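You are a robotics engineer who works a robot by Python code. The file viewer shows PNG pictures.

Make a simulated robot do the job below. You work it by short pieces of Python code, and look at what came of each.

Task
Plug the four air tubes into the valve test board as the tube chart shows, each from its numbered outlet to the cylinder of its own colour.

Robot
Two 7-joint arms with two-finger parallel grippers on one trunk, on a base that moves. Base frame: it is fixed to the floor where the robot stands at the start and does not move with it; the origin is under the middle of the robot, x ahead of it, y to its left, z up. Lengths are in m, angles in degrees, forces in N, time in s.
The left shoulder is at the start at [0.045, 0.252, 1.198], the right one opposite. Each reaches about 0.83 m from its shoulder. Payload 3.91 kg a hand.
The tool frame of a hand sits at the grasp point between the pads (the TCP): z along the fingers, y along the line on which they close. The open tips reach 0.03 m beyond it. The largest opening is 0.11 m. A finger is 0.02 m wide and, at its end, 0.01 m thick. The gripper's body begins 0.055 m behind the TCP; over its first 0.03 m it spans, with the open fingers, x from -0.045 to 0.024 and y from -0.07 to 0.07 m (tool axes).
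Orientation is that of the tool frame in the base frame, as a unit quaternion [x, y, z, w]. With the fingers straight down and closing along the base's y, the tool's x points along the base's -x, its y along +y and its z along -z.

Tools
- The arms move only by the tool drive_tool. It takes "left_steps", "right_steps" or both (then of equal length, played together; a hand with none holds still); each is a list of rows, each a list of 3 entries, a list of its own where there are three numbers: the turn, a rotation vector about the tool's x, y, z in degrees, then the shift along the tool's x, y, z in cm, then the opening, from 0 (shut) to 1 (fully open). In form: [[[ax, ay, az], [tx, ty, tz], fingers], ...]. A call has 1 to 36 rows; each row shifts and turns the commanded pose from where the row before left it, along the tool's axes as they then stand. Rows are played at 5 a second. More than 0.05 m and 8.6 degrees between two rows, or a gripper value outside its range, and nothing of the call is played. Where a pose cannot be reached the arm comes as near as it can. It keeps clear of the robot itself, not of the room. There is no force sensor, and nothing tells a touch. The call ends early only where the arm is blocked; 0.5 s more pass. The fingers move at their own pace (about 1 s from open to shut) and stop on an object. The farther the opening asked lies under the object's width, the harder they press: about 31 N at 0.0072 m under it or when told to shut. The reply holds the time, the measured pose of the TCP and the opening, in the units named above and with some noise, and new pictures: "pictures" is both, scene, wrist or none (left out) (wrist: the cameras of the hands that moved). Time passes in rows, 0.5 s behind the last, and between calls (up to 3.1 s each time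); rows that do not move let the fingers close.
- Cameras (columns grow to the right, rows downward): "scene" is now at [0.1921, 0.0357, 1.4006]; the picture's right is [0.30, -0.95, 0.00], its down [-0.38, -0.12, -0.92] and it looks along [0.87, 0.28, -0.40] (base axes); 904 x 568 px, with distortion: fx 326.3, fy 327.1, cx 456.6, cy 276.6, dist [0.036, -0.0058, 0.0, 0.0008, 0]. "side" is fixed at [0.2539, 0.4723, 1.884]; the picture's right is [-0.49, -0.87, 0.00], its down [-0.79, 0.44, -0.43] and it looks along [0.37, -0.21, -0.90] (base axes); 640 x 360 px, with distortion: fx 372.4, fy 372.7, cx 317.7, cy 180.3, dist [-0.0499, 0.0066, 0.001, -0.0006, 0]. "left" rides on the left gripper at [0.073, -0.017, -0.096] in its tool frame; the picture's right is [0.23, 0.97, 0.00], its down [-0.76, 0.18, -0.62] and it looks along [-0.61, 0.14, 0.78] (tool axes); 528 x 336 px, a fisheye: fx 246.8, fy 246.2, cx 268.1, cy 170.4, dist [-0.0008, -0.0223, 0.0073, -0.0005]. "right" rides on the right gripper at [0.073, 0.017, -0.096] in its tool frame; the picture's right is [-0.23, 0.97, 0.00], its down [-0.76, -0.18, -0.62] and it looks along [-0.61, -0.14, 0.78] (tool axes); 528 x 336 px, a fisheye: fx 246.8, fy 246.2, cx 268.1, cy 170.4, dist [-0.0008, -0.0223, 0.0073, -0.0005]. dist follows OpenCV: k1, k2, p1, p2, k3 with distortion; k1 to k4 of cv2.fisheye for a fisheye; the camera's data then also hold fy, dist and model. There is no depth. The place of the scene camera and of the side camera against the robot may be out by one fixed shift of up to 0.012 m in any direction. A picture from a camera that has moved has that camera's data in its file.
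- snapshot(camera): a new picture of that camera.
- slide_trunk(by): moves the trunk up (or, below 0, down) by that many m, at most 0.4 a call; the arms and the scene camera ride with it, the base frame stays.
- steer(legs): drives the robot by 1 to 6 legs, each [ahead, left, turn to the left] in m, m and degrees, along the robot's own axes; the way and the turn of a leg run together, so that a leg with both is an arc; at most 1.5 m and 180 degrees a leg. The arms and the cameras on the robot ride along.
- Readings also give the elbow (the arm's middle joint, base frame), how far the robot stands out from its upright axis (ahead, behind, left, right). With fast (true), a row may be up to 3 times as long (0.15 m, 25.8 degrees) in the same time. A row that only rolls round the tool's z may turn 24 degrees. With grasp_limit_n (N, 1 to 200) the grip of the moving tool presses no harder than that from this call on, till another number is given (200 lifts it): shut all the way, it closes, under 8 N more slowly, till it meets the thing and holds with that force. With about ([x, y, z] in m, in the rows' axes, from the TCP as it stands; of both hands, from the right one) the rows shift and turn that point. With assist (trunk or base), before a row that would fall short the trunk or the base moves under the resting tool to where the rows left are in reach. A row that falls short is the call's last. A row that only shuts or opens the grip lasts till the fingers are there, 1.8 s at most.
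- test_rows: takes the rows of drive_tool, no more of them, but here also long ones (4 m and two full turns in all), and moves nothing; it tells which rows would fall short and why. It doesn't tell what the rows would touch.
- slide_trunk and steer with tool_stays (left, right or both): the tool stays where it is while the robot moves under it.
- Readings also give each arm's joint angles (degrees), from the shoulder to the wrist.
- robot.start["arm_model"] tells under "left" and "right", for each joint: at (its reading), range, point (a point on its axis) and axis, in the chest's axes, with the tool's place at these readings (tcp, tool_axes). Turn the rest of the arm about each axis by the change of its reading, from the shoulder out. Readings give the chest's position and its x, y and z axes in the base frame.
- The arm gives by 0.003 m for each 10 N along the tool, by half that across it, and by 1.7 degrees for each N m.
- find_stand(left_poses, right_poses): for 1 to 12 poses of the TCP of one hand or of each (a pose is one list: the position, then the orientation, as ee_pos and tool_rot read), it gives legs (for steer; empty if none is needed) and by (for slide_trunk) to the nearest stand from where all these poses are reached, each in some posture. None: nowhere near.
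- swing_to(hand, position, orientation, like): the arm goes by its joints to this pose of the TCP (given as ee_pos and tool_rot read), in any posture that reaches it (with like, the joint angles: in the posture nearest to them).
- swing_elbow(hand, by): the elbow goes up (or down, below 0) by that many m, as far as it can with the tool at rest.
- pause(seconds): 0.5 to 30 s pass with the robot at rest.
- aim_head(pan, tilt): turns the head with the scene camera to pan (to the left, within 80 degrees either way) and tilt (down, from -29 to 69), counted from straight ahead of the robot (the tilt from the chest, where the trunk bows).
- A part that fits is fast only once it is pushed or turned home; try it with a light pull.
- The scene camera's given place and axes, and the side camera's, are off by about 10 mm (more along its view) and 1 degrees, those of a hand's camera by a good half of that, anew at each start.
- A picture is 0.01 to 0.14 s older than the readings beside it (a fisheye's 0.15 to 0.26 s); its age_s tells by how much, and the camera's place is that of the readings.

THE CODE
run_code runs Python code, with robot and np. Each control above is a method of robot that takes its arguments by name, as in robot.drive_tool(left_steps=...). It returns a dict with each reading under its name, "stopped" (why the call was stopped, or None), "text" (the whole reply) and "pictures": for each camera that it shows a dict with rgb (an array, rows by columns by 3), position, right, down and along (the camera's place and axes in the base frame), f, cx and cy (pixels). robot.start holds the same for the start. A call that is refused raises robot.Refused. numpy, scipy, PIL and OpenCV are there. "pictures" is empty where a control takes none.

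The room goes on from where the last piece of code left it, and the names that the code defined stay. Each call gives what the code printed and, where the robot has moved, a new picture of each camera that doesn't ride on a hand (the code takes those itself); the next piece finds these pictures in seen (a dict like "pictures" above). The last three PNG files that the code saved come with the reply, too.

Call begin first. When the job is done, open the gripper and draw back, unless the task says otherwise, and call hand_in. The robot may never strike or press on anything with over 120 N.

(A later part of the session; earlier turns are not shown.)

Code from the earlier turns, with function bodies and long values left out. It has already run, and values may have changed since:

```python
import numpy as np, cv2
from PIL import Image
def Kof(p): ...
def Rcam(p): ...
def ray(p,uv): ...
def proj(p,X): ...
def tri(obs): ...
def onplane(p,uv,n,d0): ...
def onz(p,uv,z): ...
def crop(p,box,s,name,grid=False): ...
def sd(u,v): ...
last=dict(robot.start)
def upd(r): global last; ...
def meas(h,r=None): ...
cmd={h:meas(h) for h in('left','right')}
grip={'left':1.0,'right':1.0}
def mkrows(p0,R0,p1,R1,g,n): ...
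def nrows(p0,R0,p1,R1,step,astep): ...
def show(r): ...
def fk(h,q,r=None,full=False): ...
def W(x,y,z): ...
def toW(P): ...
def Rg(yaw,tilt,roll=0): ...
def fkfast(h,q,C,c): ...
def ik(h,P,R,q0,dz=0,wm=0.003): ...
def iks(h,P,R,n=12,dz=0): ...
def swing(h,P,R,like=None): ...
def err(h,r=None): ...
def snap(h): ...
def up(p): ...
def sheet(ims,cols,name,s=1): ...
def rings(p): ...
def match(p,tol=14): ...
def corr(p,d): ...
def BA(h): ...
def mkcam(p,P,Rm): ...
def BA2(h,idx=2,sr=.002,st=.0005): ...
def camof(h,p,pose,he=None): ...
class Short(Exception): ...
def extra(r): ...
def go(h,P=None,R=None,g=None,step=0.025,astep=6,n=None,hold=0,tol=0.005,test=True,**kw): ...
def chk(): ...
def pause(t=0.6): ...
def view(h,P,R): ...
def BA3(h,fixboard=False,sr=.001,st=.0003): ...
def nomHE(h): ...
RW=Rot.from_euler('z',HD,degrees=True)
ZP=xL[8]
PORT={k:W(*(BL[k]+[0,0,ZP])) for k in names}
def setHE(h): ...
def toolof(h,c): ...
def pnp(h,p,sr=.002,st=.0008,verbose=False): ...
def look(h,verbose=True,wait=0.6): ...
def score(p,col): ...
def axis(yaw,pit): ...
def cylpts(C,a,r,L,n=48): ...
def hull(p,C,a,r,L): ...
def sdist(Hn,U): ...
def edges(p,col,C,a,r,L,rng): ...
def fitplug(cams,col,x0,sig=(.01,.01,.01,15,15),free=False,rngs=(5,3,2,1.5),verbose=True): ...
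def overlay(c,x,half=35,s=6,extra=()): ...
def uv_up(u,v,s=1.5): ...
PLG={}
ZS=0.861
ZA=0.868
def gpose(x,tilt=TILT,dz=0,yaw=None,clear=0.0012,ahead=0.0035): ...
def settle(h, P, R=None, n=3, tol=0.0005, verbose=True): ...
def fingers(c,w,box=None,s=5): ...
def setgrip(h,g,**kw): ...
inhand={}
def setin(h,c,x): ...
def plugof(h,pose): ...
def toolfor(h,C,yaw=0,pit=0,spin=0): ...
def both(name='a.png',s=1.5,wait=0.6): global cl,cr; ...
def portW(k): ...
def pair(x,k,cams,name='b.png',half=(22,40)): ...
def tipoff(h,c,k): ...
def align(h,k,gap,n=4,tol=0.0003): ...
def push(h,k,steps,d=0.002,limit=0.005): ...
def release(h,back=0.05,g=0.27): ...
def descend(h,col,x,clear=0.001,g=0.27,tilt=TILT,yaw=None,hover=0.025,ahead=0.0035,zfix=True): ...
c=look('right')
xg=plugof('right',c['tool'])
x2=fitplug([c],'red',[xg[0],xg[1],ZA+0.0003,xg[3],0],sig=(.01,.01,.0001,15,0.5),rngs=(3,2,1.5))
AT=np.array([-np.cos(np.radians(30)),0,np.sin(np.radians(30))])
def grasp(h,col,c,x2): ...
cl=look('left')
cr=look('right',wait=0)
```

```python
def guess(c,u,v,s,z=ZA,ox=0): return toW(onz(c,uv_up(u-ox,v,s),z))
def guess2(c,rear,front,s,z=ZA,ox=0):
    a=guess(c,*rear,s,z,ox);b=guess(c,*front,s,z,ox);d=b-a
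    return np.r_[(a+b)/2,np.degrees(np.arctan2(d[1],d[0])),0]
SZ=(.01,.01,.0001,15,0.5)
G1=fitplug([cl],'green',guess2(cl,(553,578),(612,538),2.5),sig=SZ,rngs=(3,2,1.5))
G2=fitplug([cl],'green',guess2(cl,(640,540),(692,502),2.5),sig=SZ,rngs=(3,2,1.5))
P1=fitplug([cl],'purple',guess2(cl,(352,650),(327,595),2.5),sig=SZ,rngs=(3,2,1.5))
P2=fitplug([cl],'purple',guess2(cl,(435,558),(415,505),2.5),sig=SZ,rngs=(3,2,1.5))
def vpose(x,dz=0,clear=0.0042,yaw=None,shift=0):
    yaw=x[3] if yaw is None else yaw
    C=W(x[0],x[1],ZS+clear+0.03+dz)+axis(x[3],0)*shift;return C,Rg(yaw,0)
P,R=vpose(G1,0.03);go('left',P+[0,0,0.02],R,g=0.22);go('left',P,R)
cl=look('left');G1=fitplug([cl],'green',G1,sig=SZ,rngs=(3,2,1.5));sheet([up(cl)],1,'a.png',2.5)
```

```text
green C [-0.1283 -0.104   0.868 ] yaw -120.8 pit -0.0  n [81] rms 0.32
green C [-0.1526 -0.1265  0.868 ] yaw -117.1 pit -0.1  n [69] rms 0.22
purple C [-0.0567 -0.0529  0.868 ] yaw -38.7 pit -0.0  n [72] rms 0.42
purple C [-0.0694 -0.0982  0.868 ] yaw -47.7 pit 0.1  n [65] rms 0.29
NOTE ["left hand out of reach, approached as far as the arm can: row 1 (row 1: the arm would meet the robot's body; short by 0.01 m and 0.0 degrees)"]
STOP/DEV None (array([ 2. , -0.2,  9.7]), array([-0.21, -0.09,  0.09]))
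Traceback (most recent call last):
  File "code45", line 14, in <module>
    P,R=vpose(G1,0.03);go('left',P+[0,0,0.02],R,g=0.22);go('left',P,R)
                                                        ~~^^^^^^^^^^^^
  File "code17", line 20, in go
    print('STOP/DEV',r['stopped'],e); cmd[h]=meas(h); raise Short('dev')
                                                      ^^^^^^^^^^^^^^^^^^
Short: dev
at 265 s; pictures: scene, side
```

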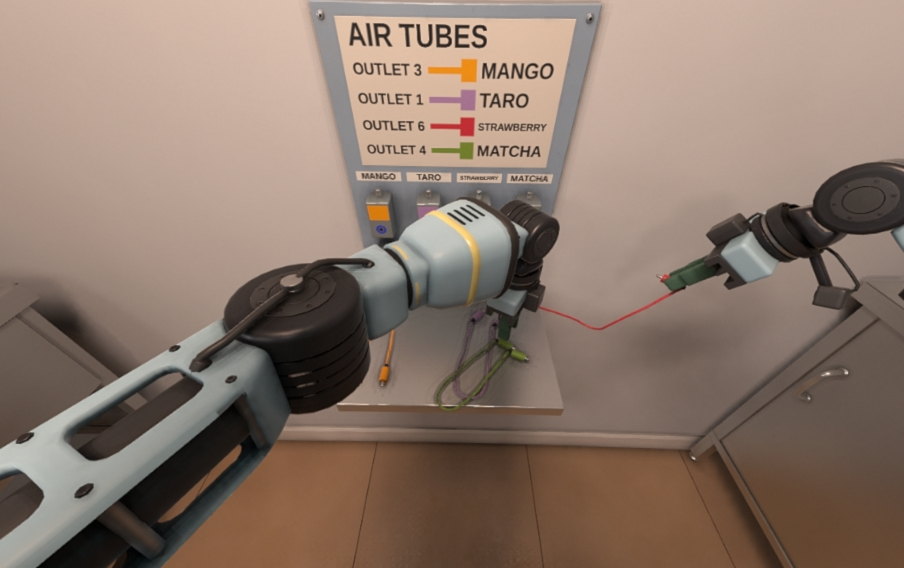

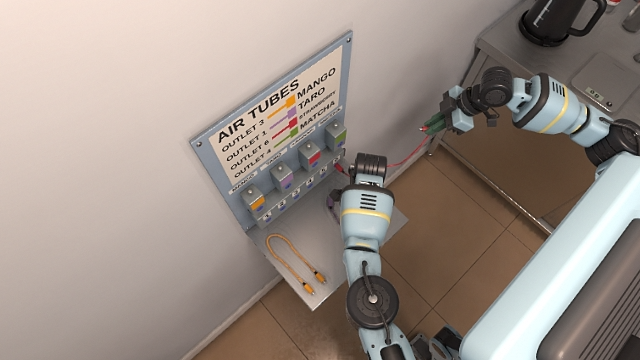

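```python
show(last);print(toW(last['left_elbow']),toW(last['chest position']))
def trial(h,poses):
    p0,Rr=cmd[h];rows=[]
    for P,R in poses:
        rows+=mkrows(p0,Rr,P,R,grip[h],nrows(p0,Rr,P,R,.025,6));p0,Rr=P,R
    return robot.test_rows(**{h+'_steps':rows})['text']
for tl in(0,10,15,20):
    print(tl,trial('left',[gpose(G1,tl,dz=0.04,clear=0.004,ahead=0.002),gpose(G1,tl,clear=0.003,ahead=0.002)]))
```

```text
stopped: None
left [0.5404, 0.1817, 0.9349] [0.809, 0.587, 0.0, 0.002] w 0.024 q [101.4, -17.8, -91.9, 33.3, 85.5, -84.0, -69.6] el [0.2814, 0.3479, 1.1584]
right [0.5922, -0.0692, 1.0546] [-0.463, 0.847, 0.126, 0.229] w 0.0126 q [95.1, 64.9, -68.4, 95.1, 93.2, -70.2, -16.5] el [0.2924, -0.3275, 1.1748]
[-0.3428  0.1145  1.1584] [-0.6658 -0.008   1.2079]
0 left hand would fall short: row 2, 3 (row 2: the arm would meet the robot's body; short by 0.006 m and 0.0 degrees; the last pose is in reach with the trunk moved by -0.15 m; with assist the robot looks for a place from which the rows are in reach)
10 every row is in reach
15 every row is in reach
20 every row is in reach
at 265 s; pictures: scene, side
```

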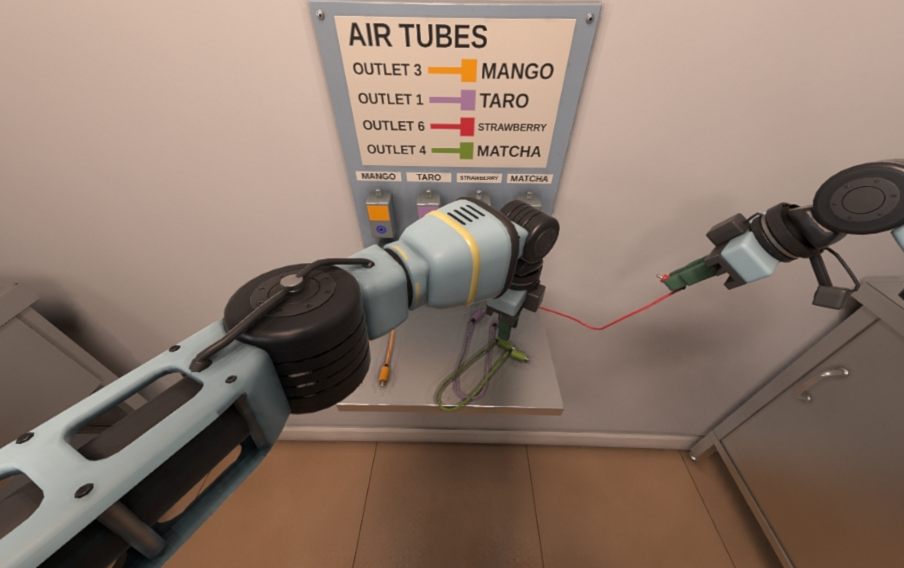

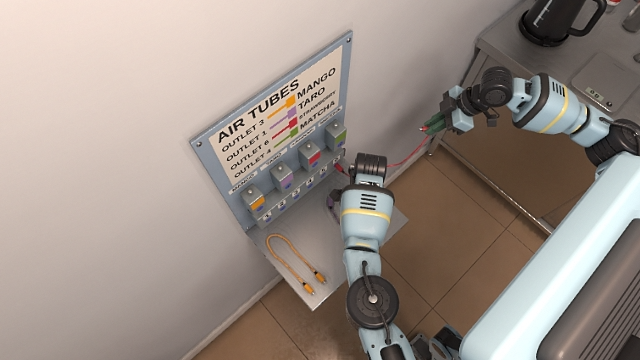

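```python
c,x2=descend('left','green',G1,clear=0.003,g=0.22,tilt=15,ahead=0.002,hover=0.03)
def fingers2(c,w,s=4):
    u=proj(c,c['tool'][0]+c['tool'][1].apply([0,0,0.025]));x0=int(u[0]-100);y0=int(u[1]-80)
    return fingers(c,w,(x0,y0,x0+200,y0+160),s)
Image.fromarray(fingers2(c,last['left_width'],5)).save('b.png')
```

```text
look left [] rms None tool-cmd [-1.3  1.3  1.3] [0.13 0.13 0.02] meas-cmd [0.1 1.  1.7]
green C [-0.1277 -0.1047  0.8683] yaw -121.0 pit -0.1  n [82] rms 0.20
 settle [-0.1 -0.3 -0.8] 0
 settle [-0.2 -0.1 -0.1] 0
green C [-0.1272 -0.1046  0.8684] yaw -121.6 pit 0.5  n [96] rms 0.25
at 270 s; pictures: scene, side, b.png
```

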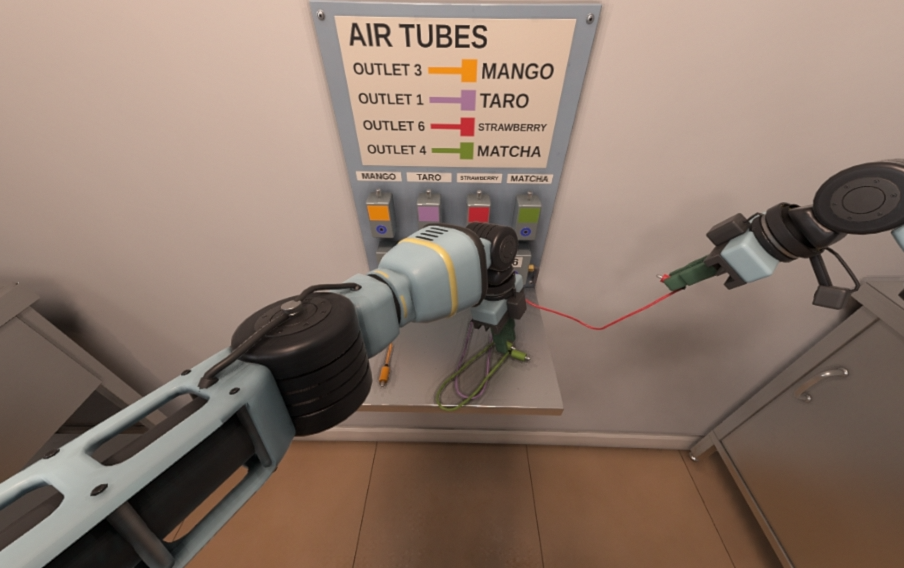

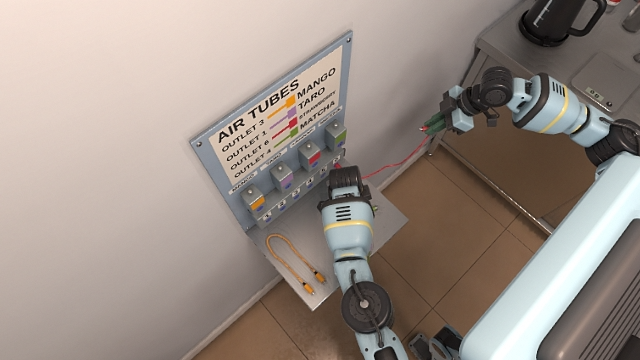

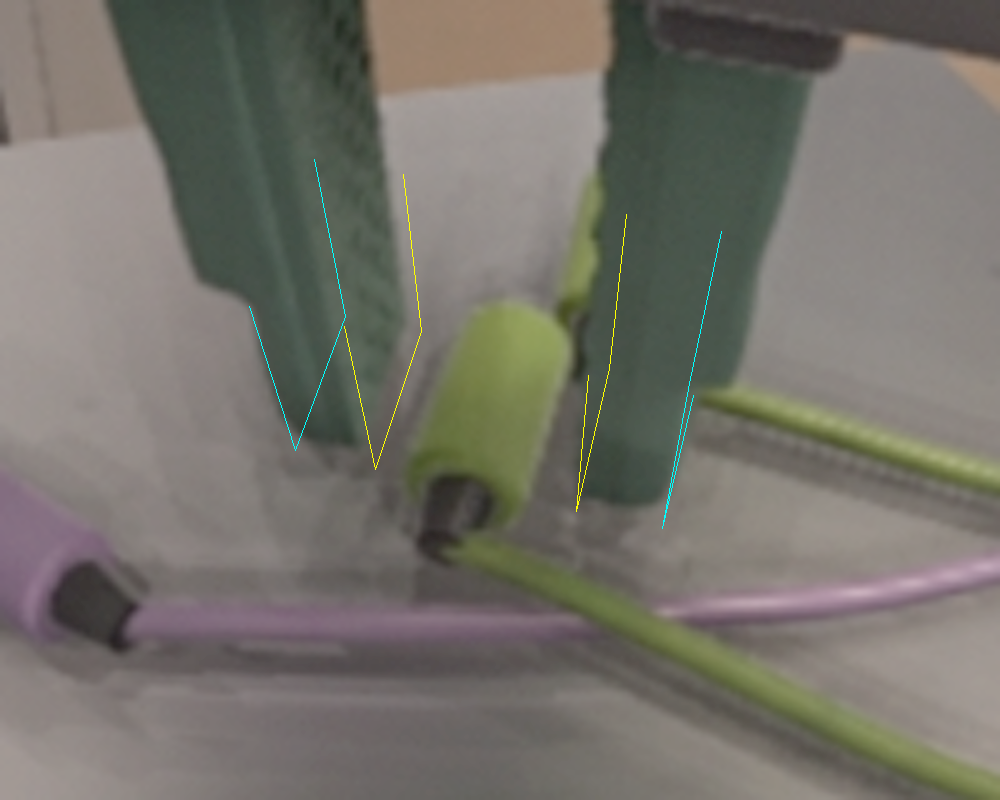

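```python
setin('left',c,x2)
setgrip('left',0.0)
c1=look('left');x3=fitplug([c1],'green',x2,sig=(.01,.01,.0001,15,.5),rngs=(3,2,1.5));setin('left',c1,x3)
t15=np.radians(15);inhand['left']=(inhand['left'][0],np.array([-np.cos(t15),0,np.sin(t15)]))
go('left',cmd['left'][0]+[0,0,0.04],step=0.012)
go('left',*toolfor('left',[-0.10,-0.04,0.92],-60),step=0.012,astep=5)
go('left',*toolfor('left',[-0.085,0.02,0.90],-10),step=0.012,astep=5)
both()
```

```text
inhand left [ 0.57  0.32 28.14] [-0.968 -0.015  0.251]
left width 0.0126 
look left [] rms None tool-cmd [-1.1  1.6  1.4] [0.   0.12 0.23] meas-cmd [-2.7  0.2 -0.1]
green C [-0.1262 -0.1047  0.8684] yaw -121.5 pit 0.5  n [68] rms 0.30
inhand left [ 1.13  1.18 28.11] [-0.968 -0.013  0.252]
look left [] rms None tool-cmd [-0.7 -0.9  1.9] [-0.02 -0.09 -0.32] meas-cmd [-2.1 -1.   1.2]
look right [] rms None tool-cmd [-0.1 -0.4  1.1] [ 0.17 -0.12 -0.2 ] meas-cmd [0.  0.4 0.5]
at 278 s; pictures: scene, side, a.png
```

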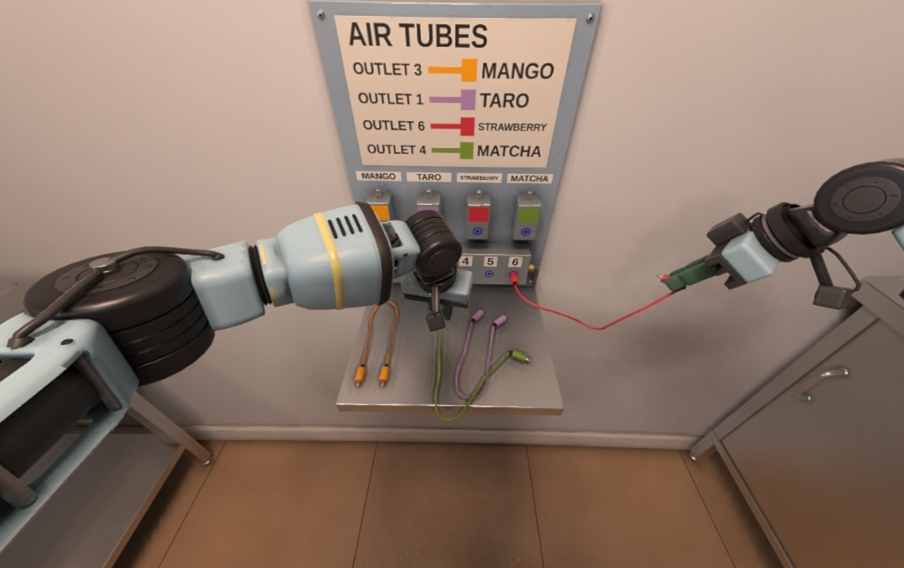

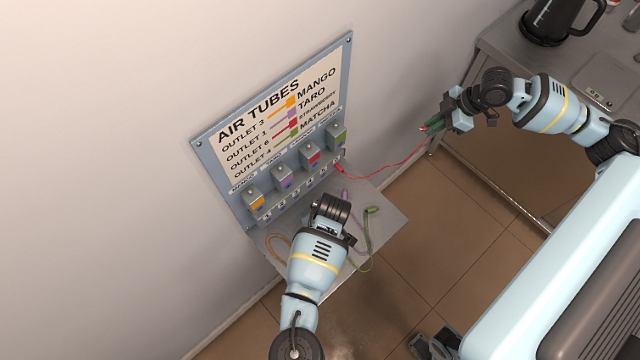

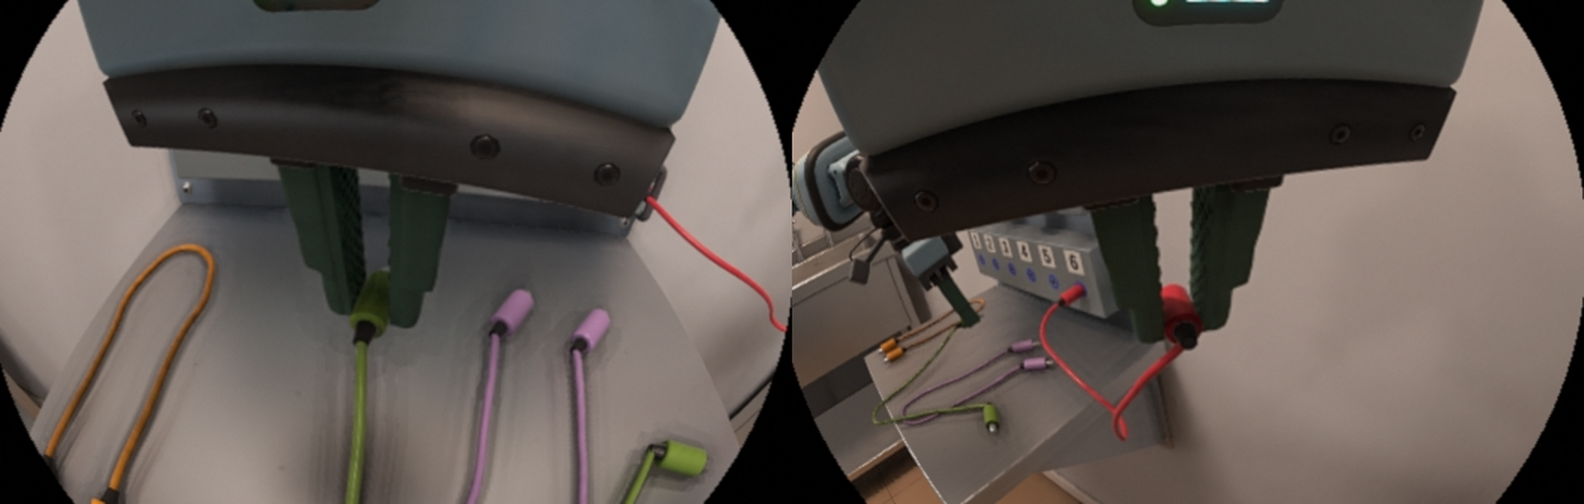

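```python
def regrasp(h,col,C,yaw,g=0.2):
    P,R=toolfor(h,[C[0],C[1],ZA+0.004],yaw);go(h,P,R,step=0.012)
    c=look(h,verbose=False);x=plugof(h,c['tool'])
    go(h,cmd[h][0]+[0,0,ZA+0.0004-x[2]],n=1)
    setgrip(h,g)
    c=look(h,verbose=False);x=plugof(h,c['tool']);x[2]=ZA+0.0003;x[4]=0
    x=fitplug([c],col,x,sig=SZ,rngs=(4,3,2,1.5))
    off=cmd[h][0]-c['tool'][0]
    P,R=gpose(x,clear=0.001);go(h,P+off+[0,0,0.003],R,step=0.004,astep=4)
    c=settle(h,P,tol=0.0008)
    x2=fitplug([c],col,x,sig=SZ,rngs=(4,3,2,1.5));setin(h,c,x2)
    return c,x2
c,x2=regrasp('left','green',[-0.065,0.015],-5)
Image.fromarray(fingers2(c,last['left_width'],5)).save('b.png')
```

```text
left width 0.0215 
green C [-0.0671  0.0137  0.8684] yaw -3.8 pit 0.2  n [99] rms 0.30
 settle [ 0.8 -0.7 -3. ] 0
 settle [-0.2  1.5  1.8] 0
 settle [ 0.1 -1.4 -1. ] 0
green C [-0.0671  0.0134  0.8684] yaw -3.4 pit 0.4  n [77] rms 0.41
inhand left [-0.15 -1.77 29.6 ] [-0.87   0.012  0.492]
at 286 s; pictures: scene, side, b.png
```

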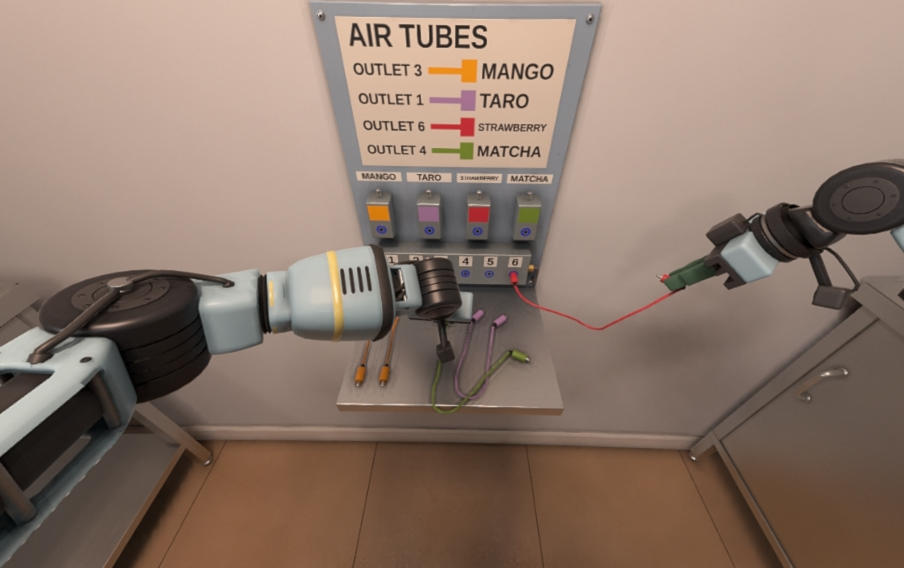

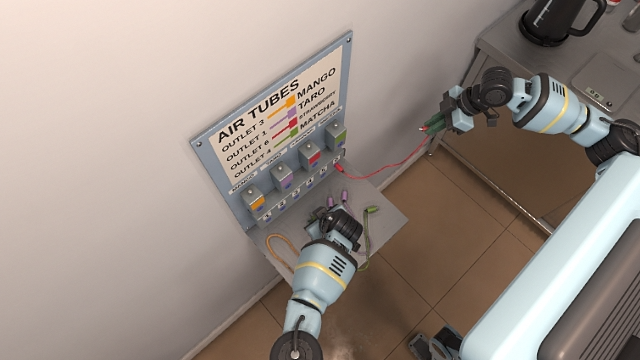

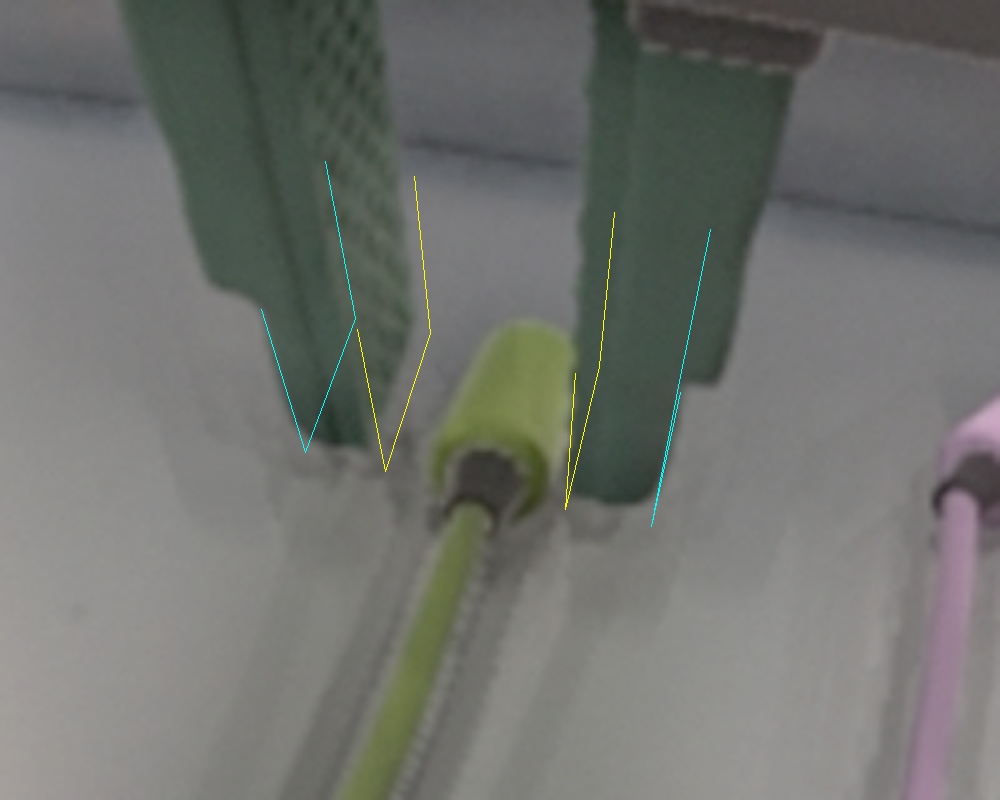

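```python
def rel(h,c,col,x):
    # plug in the tool frame, with the tool's height taken from the command track
    x=fitplug([c],col,x,sig=SZ,rngs=(2,1.5),verbose=False);return x,proj(c,W(*x[:3]))
go('left',cmd['left'][0]+RW.apply([0,-0.002,0]),n=1)
for i in range(7):
    c=look('left',verbose=False);x,u=rel('left',c,'green',x2)
    print(i,'cmd z %.4f cam z %.4f meas z %.4f'%(cmd['left'][0][2],c['tool'][0][2],meas('left')[0][2]),u.round(2),err('left')[1])
    if i<6: go('left',cmd['left'][0]+[0,0,-0.0007],n=1)
Image.fromarray(fingers2(c,last['left_width'],5)).save('b.png')
```

```text
0 cmd z 0.8929 cam z 0.8934 meas z 0.8933 [274.35 132.95] [ 0.42  0.05 -0.17]
1 cmd z 0.8922 cam z 0.8923 meas z 0.8922 [274.45 134.5 ] [ 0.42  0.05 -0.17]
2 cmd z 0.8915 cam z 0.8923 meas z 0.8922 [274.41 134.44] [ 0.42  0.05 -0.17]
3 cmd z 0.8908 cam z 0.8913 meas z 0.8910 [275.93 135.99] [ 0.42  0.05 -0.17]
4 cmd z 0.8901 cam z 0.8914 meas z 0.8911 [275.92 136.14] [ 0.42  0.05 -0.17]
5 cmd z 0.8894 cam z 0.8905 meas z 0.8908 [275.08 136.16] [ 0.08 -0.01 -0.26]
6 cmd z 0.8887 cam z 0.8905 meas z 0.8924 [275.07 136.21] [ 0.08 -0.01 -0.26]
at 293 s; pictures: scene, side, b.png
```

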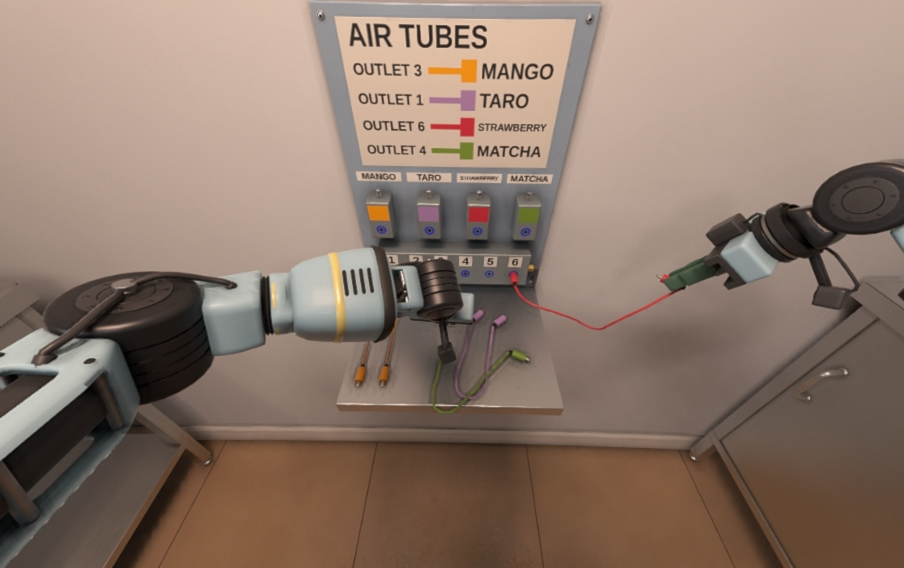

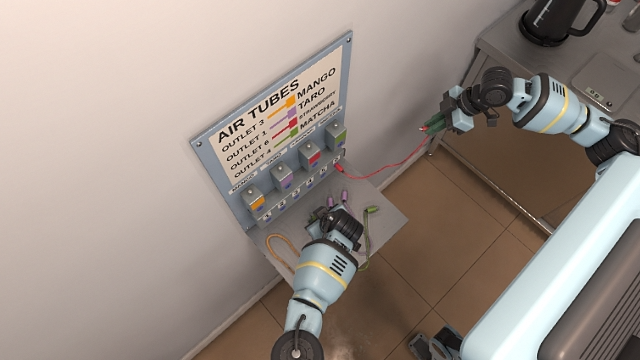

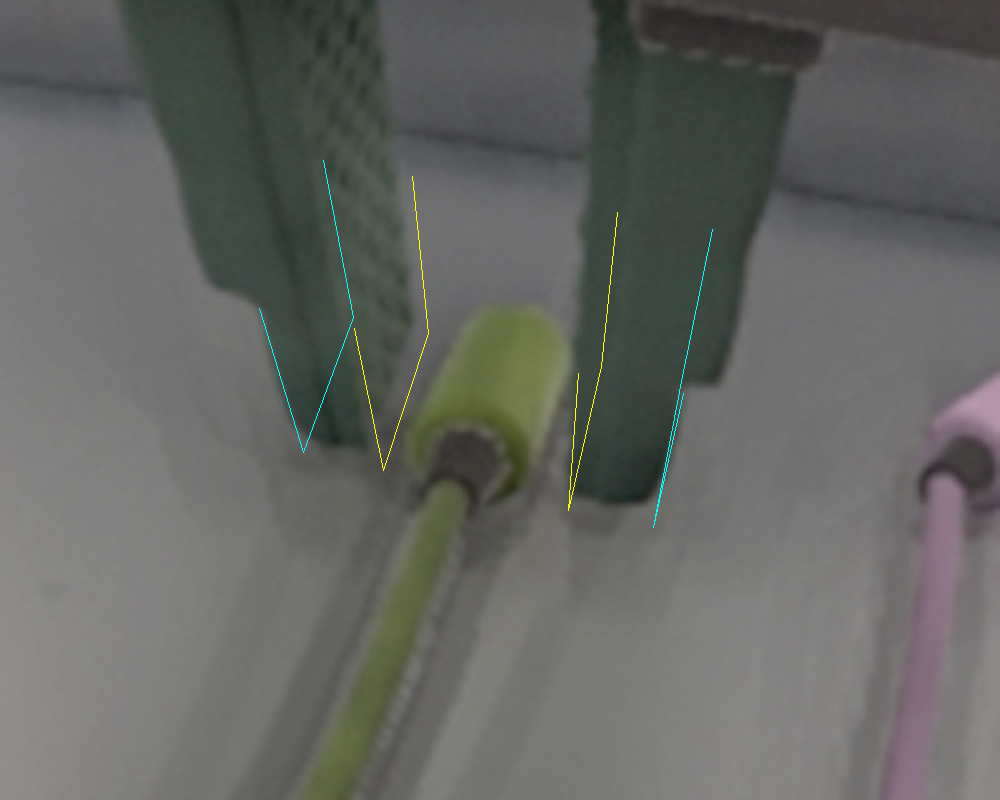

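```python
ZT={'left':0.891}
go('left',cmd['left'][0]+[0,0,0.0016],n=1)
def atz(c,z):
    q=dict(c);dz=z-c['tool'][0][2];q['position']=c['position']+[0,0,dz];q['tool']=(c['tool'][0]+[0,0,dz],c['tool'][1]);return q
c=atz(look('left'),0.891);x2=fitplug([c],'green',x2,sig=(.01,.01,.00001,15,.01),rngs=(4,3,2,1.5));setin('left',c,x2);ihopen=inhand['left']
setgrip('left',0.0)
c1=atz(look('left'),0.891);x3=fitplug([c1],'green',x2,sig=(.01,.01,.00001,15,.01),rngs=(3,2,1.5));setin('left',c1,x3)
go('left',cmd['left'][0]+[0,0,0.03],step=0.012)
inhand['left']=(inhand['left'][0],AT.copy())
go('left',*toolfor('left',portW('4')+[-0.032,0,0],0),step=0.012)
cl=look('left');xp=plugof('left',cl['tool']);print(xp)
sheet([overlay(c,x2,35,8),overlay(c1,x3,35,8),overlay(cl,xp,35,8,extra=[PORT['4']])],3,'b.png')
```

```text
look left [] rms None tool-cmd [-2.1  0.7  0.2] [ 0.3   0.12 -0.29] meas-cmd [-2.1 -0.9  2.2]
green C [-0.0686  0.0146  0.8684] yaw -4.1 pit 0.4  n [78] rms 0.22
inhand left [ 0.05  0.21 26.03] [-0.87  -0.     0.492]
left width 0.0121 
look left [] rms None tool-cmd [-2.1  0.7  0.2] [ 0.31  0.12 -0.28] meas-cmd [-2.  -1.   2.2]
green C [-0.0688  0.0155  0.8684] yaw -4.9 pit 0.4  n [55] rms 0.44
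inhand left [ 0.21  1.03 25.95] [-0.87  -0.015  0.492]
look left ['1', '2', '5'] rms 0.02 tool-cmd [-1.7  0.   0.1] [ 0.28 -0.07 -0.25] meas-cmd [-0.7  0.1 -1. ]
[-0.0337 -0.0249  0.9364 -0.2493  0.0681]
at 299 s; pictures: scene, side, b.png
```

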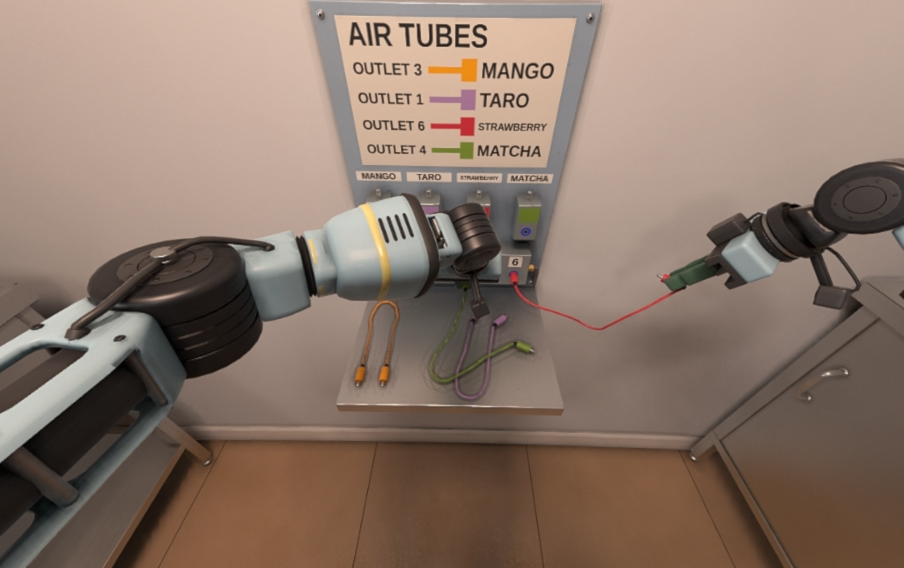

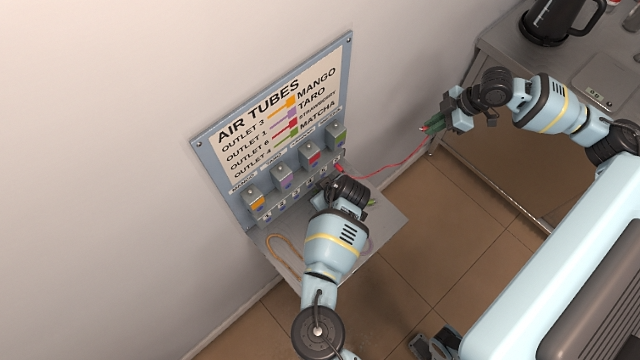

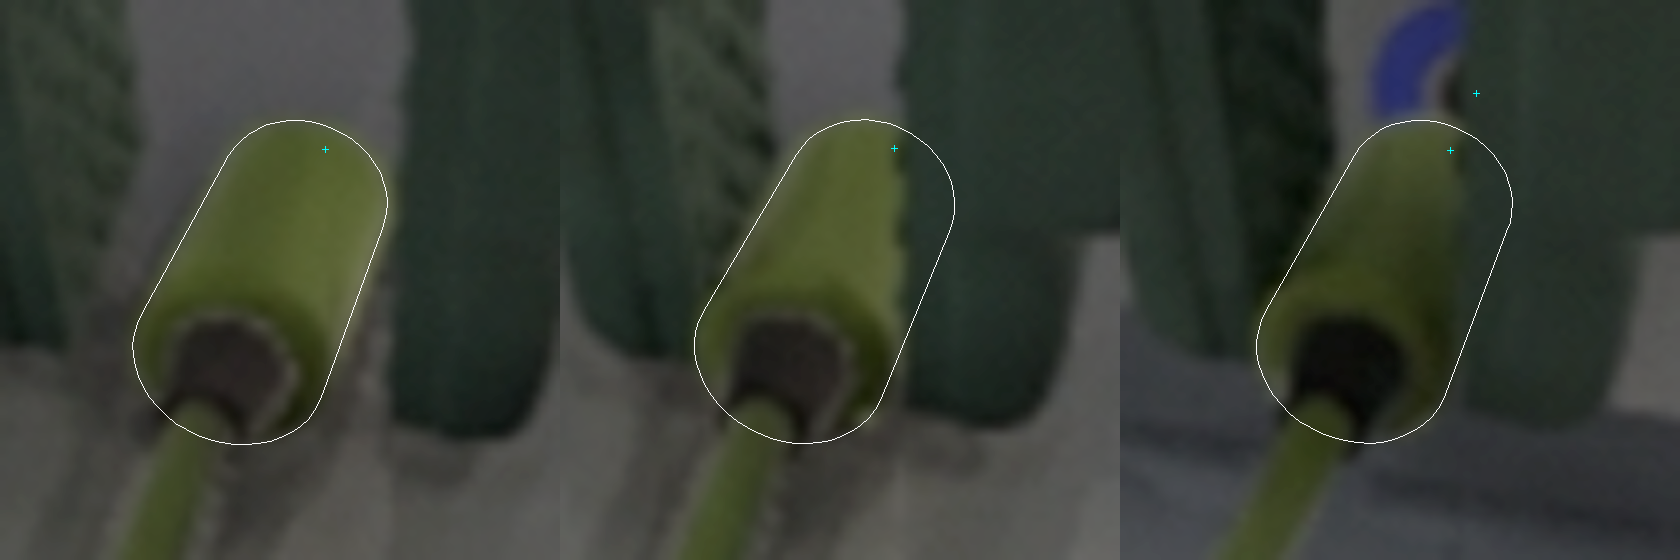

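```python
def approach(h,k,tol=0.00045):
    for i in range(10):
        c=look(h,verbose=False,wait=0.5);t,x=tipoff(h,c,k)
        print(' appr tip',(t*1000).round(2),'ang',x[3:].round(2),'rings',c['n'])
        if t[0]>-0.0032:
            if np.linalg.norm(t[1:])<tol+0.00005*i: break
            d=np.array([-0.002,-0.7*t[1],-0.7*t[2]])
        else: d=np.array([min(0.005,max(0.0015,-0.0025-t[0])),-0.8*t[1],-0.8*t[2]])
        go(h,cmd[h][0]+RW.apply(d),n=1)
    lag0=plugof(h,cmd[h])[:3]-x[:3]
    return c,lag0
def drive(h,k,lag0,maxlag=0.0062,n=12):
    prev=None
    for i in range(n):
        go(h,cmd[h][0]+RW.apply([0.002,0,0]),n=1,tol=0.012)
        c=look(h,verbose=False,wait=0.5);t,x=tipoff(h,c,k);lag=plugof(h,cmd[h])[:3]-x[:3]-lag0
        print(' push tip',(t*1000).round(2),'lag',(lag*1000).round(2),'ang',x[3:].round(2),'w',last[h+'_width'],c['n'])
        if lag[0]>maxlag or (t[0]<0.0015 and lag[0]>0.0035): break
        if t[0]>0.007 and lag[0]>0.0052 and prev is not None and t[0]-prev<0.0005: break
        prev=t[0]
    return c,t,lag
cl,lag0=approach('left','4')
cl,t,lag=drive('left','4',lag0)
sheet([overlay(cl,plugof('left',cl['tool']),35,8,extra=[PORT['4']])],1,'b.png')
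```

```text
appr tip [-12.19   0.05   0.11] ang [-0.25  0.06] rings 3
 appr tip [-7.81  0.17  0.17] ang [-0.32  0.11] rings 3
 appr tip [-2.6   0.25  0.05] ang [-0.21  0.03] rings 4
 push tip [-0.93 -0.01  0.21] lag [ 0.33  0.24 -0.11] ang [-0.27  0.14] w 0.0121 4
 push tip [ 0.09 -0.09  0.19] lag [ 1.32  0.37 -0.18] ang [-0.13 -0.06] w 0.0121 4
 push tip [ 0.83 -0.08  0.28] lag [ 2.57  0.36 -0.39] ang [-0.11 -0.39] w 0.0121 4
 push tip [ 2.15 -0.06  0.24] lag [ 3.25  0.31 -0.35] ang [-0.21 -0.4 ] w 0.0121 4
 push tip [ 2.82 -0.07  0.23] lag [ 4.58  0.38 -0.38] ang [-0.06 -0.51] w 0.0121 4
 push tip [ 3.64 -0.05  0.22] lag [ 5.76  0.32 -0.41] ang [-0.16 -0.64] w 0.0121 4
 push tip [ 7.32 -0.09  0.14] lag [ 4.08  0.35 -0.27] ang [-0.18 -0.43] w 0.0121 4
 push tip [ 7.79 -0.1   0.12] lag [ 5.61  0.36 -0.31] ang [-0.19 -0.6 ] w 0.0121 4
at 313 s; pictures: scene, side, b.png
```

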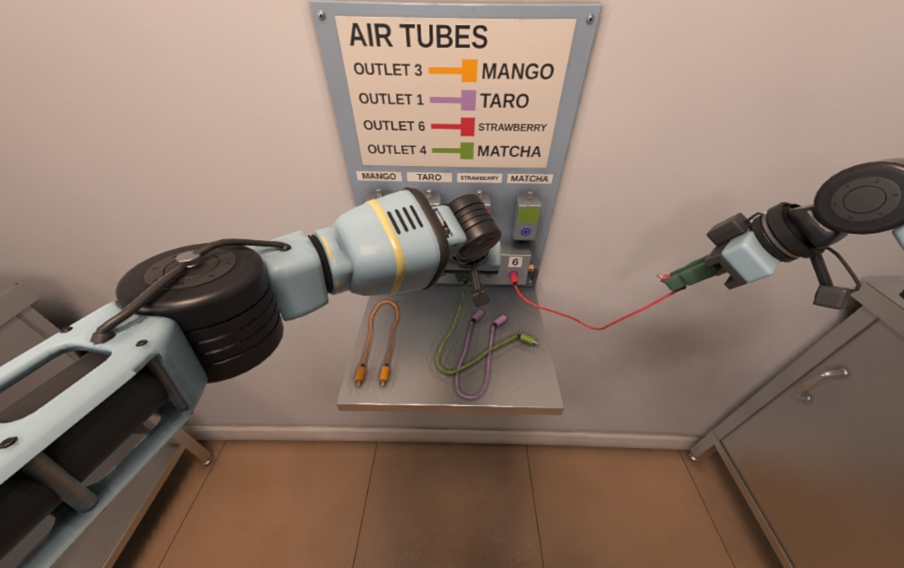

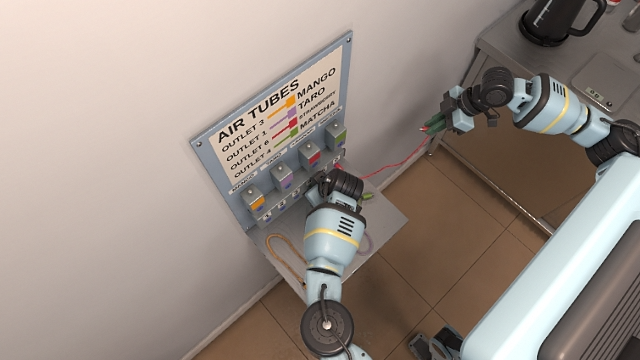

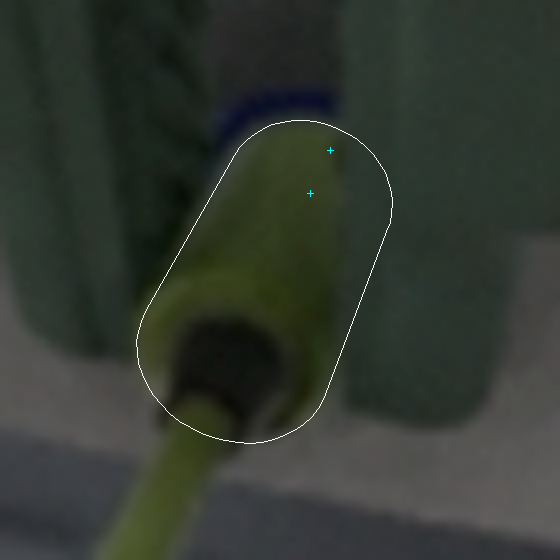

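```python
def stepx(h,k,d,lag0):
    go(h,cmd[h][0]+RW.apply([d,0,0]),n=1,tol=0.012)
    c=look(h,verbose=False,wait=0.5);t,x=tipoff(h,c,k);lag=plugof(h,cmd[h])[:3]-x[:3]-lag0
    print(' step %.1f tip'%(d*1000),(t*1000).round(2),'lag',(lag*1000).round(2),'ang',x[3:].round(2),c['n']);return t,lag
def tug(h,k,lag0,lag):
    if lag[0]<0.0062: t,lag=stepx(h,k,0.0013,lag0)
    else: t,lag=stepx(h,k,0.0,lag0)
    t1=t[0]
    t,lag=stepx(h,k,-lag[0],lag0)
    t,lag=stepx(h,k,-0.0022,lag0);t2=t[0]
    t,lag=stepx(h,k,0.0026,lag0)
    ok=t1>0.007 and t2>t1-0.0008;print('HOLDS' if ok else 'CHECK',round(t1*1e3,2),round(t2*1e3,2));return ok
if tug('left','4',lag0,lag):
    release('left',g=0.25)
    cl=look('left');xs=fitplug([cl],'green',[-0.0135,-0.025,ZP,0,0],sig=(.005,.0002,.0002,1,1),rngs=(2,1.5,1.5))
    sheet([overlay(cl,xs,35,8,extra=[PORT['4']])],1,'b.png')
    go('left',W(-0.13,0.04,1.02),Rg(-35,20),g=0.5);cl=look('left');sheet([up(cl)],1,'a.png',2.5)
```

```text
step 1.3 tip [ 7.82 -0.09  0.12] lag [ 6.89  0.39 -0.38] ang [-0.08 -0.79] 4
 step -6.9 tip [ 7.81 -0.1   0.18] lag [ 0.01  0.33 -0.15] ang [-0.24 -0.05] 4
 step -2.2 tip [ 7.8  -0.09  0.19] lag [-2.18  0.31 -0.16] ang [-0.28 -0.03] 4
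 step 2.6 tip [ 7.8  -0.09  0.16] lag [ 0.42  0.38 -0.23] ang [-0.1  -0.28] 4
HOLDS 7.82 7.8
left width 0.0278 
look left ['1', '2', '3', '5'] rms 0.02 tool-cmd [-2.4 -1.   1. ] [ 0.3   0.21 -0.11] meas-cmd [-0.9 -1.4  0.1]
green C [-0.0134 -0.0249  0.9363] yaw 0.2 pit -0.1  n [62] rms 0.23
look left ['3', '1'] rms 0.02 tool-cmd [-1.7  0.4  1.4] [ 0.11  0.26 -0.12] meas-cmd [-0.  -0.6  2.6]
at 322 s; pictures: scene, side, b.png, a.png
```

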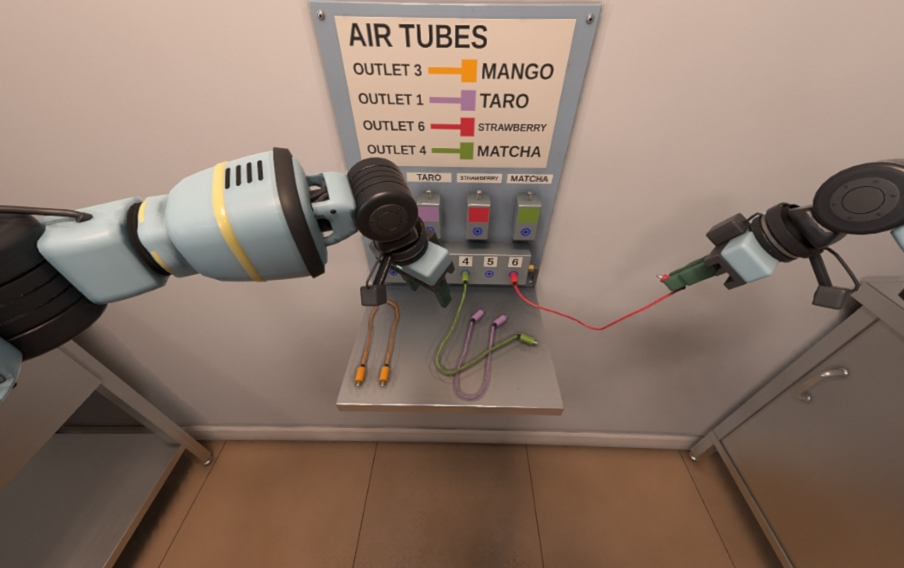

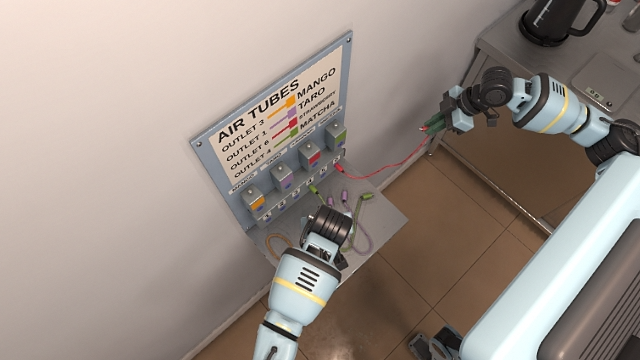

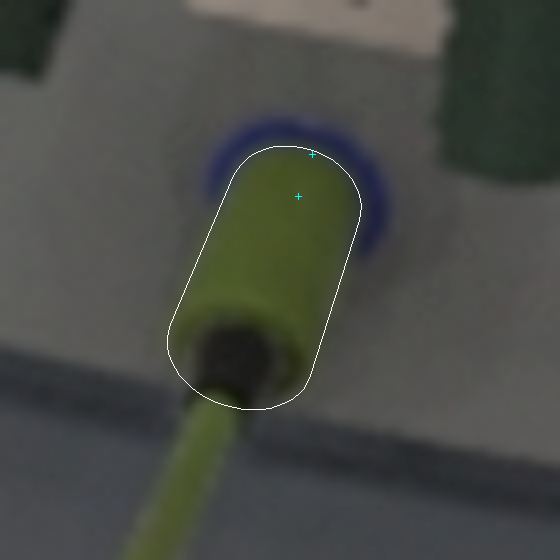

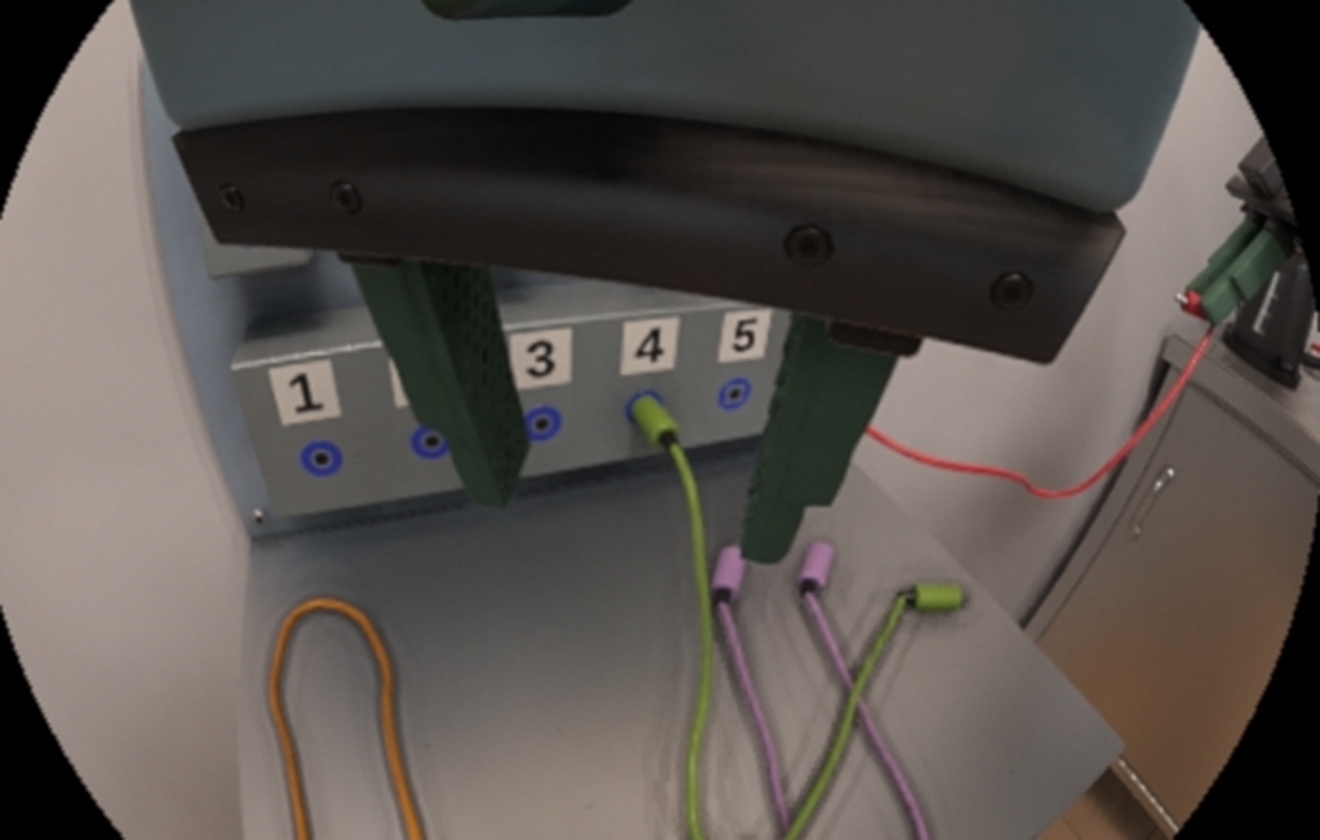

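```python
go('left',W(-0.19,0.11,1.02),Rg(-100,10),g=0.24)
O2=PLG['O2'].copy();O2[3]=-180;O2[4]=0
print(trial('left',[gpose(O2,10,dz=0.05,clear=0.002,ahead=0.002),gpose(O2,10,clear=0.002,ahead=0.002)]))
go('left',*gpose(O2,10,dz=0.07,clear=0.002,ahead=0.002));show(last)
c,x2=descend('left','orange',O2,clear=0.0015,g=0.24,tilt=10,ahead=0.002,hover=0.03)
Image.fromarray(fingers2(c,last['left_width'],5)).save('b.png')
```

```text
every row is in reach
stopped: None
left [0.4256, 0.3823, 0.9651] [0.99, 0.109, -0.087, 0.009] w 0.0267 q [104.4, 26.9, -91.3, 87.7, 94.6, -91.2, -119.5] el [0.2306, 0.5972, 1.1774]
right [0.592, -0.0689, 1.0545] [-0.463, 0.847, 0.126, 0.228] w 0.0126 q [95.2, 64.9, -68.3, 95.2, 93.2, -70.3, -16.5] el [0.2948, -0.3279, 1.171]
look left [] rms None tool-cmd [-1.5  1.4  0.4] [ 0.06  0.17 -0.03] meas-cmd [-2.7  0.5  1.9]
orange C [-0.1986  0.1167  0.8683] yaw -180.3 pit -0.4  n [95] rms 0.22
 settle [-0.1  0.5 -0.7] 0
 settle [-0.9 -0.3  0.1] 0
 settle [-0.2 -0.5 -0.4] 0
orange C [-0.1983  0.1166  0.8682] yaw -180.1 pit 0.1  n [107] rms 0.16
at 333 s; pictures: scene, side, b.png
```

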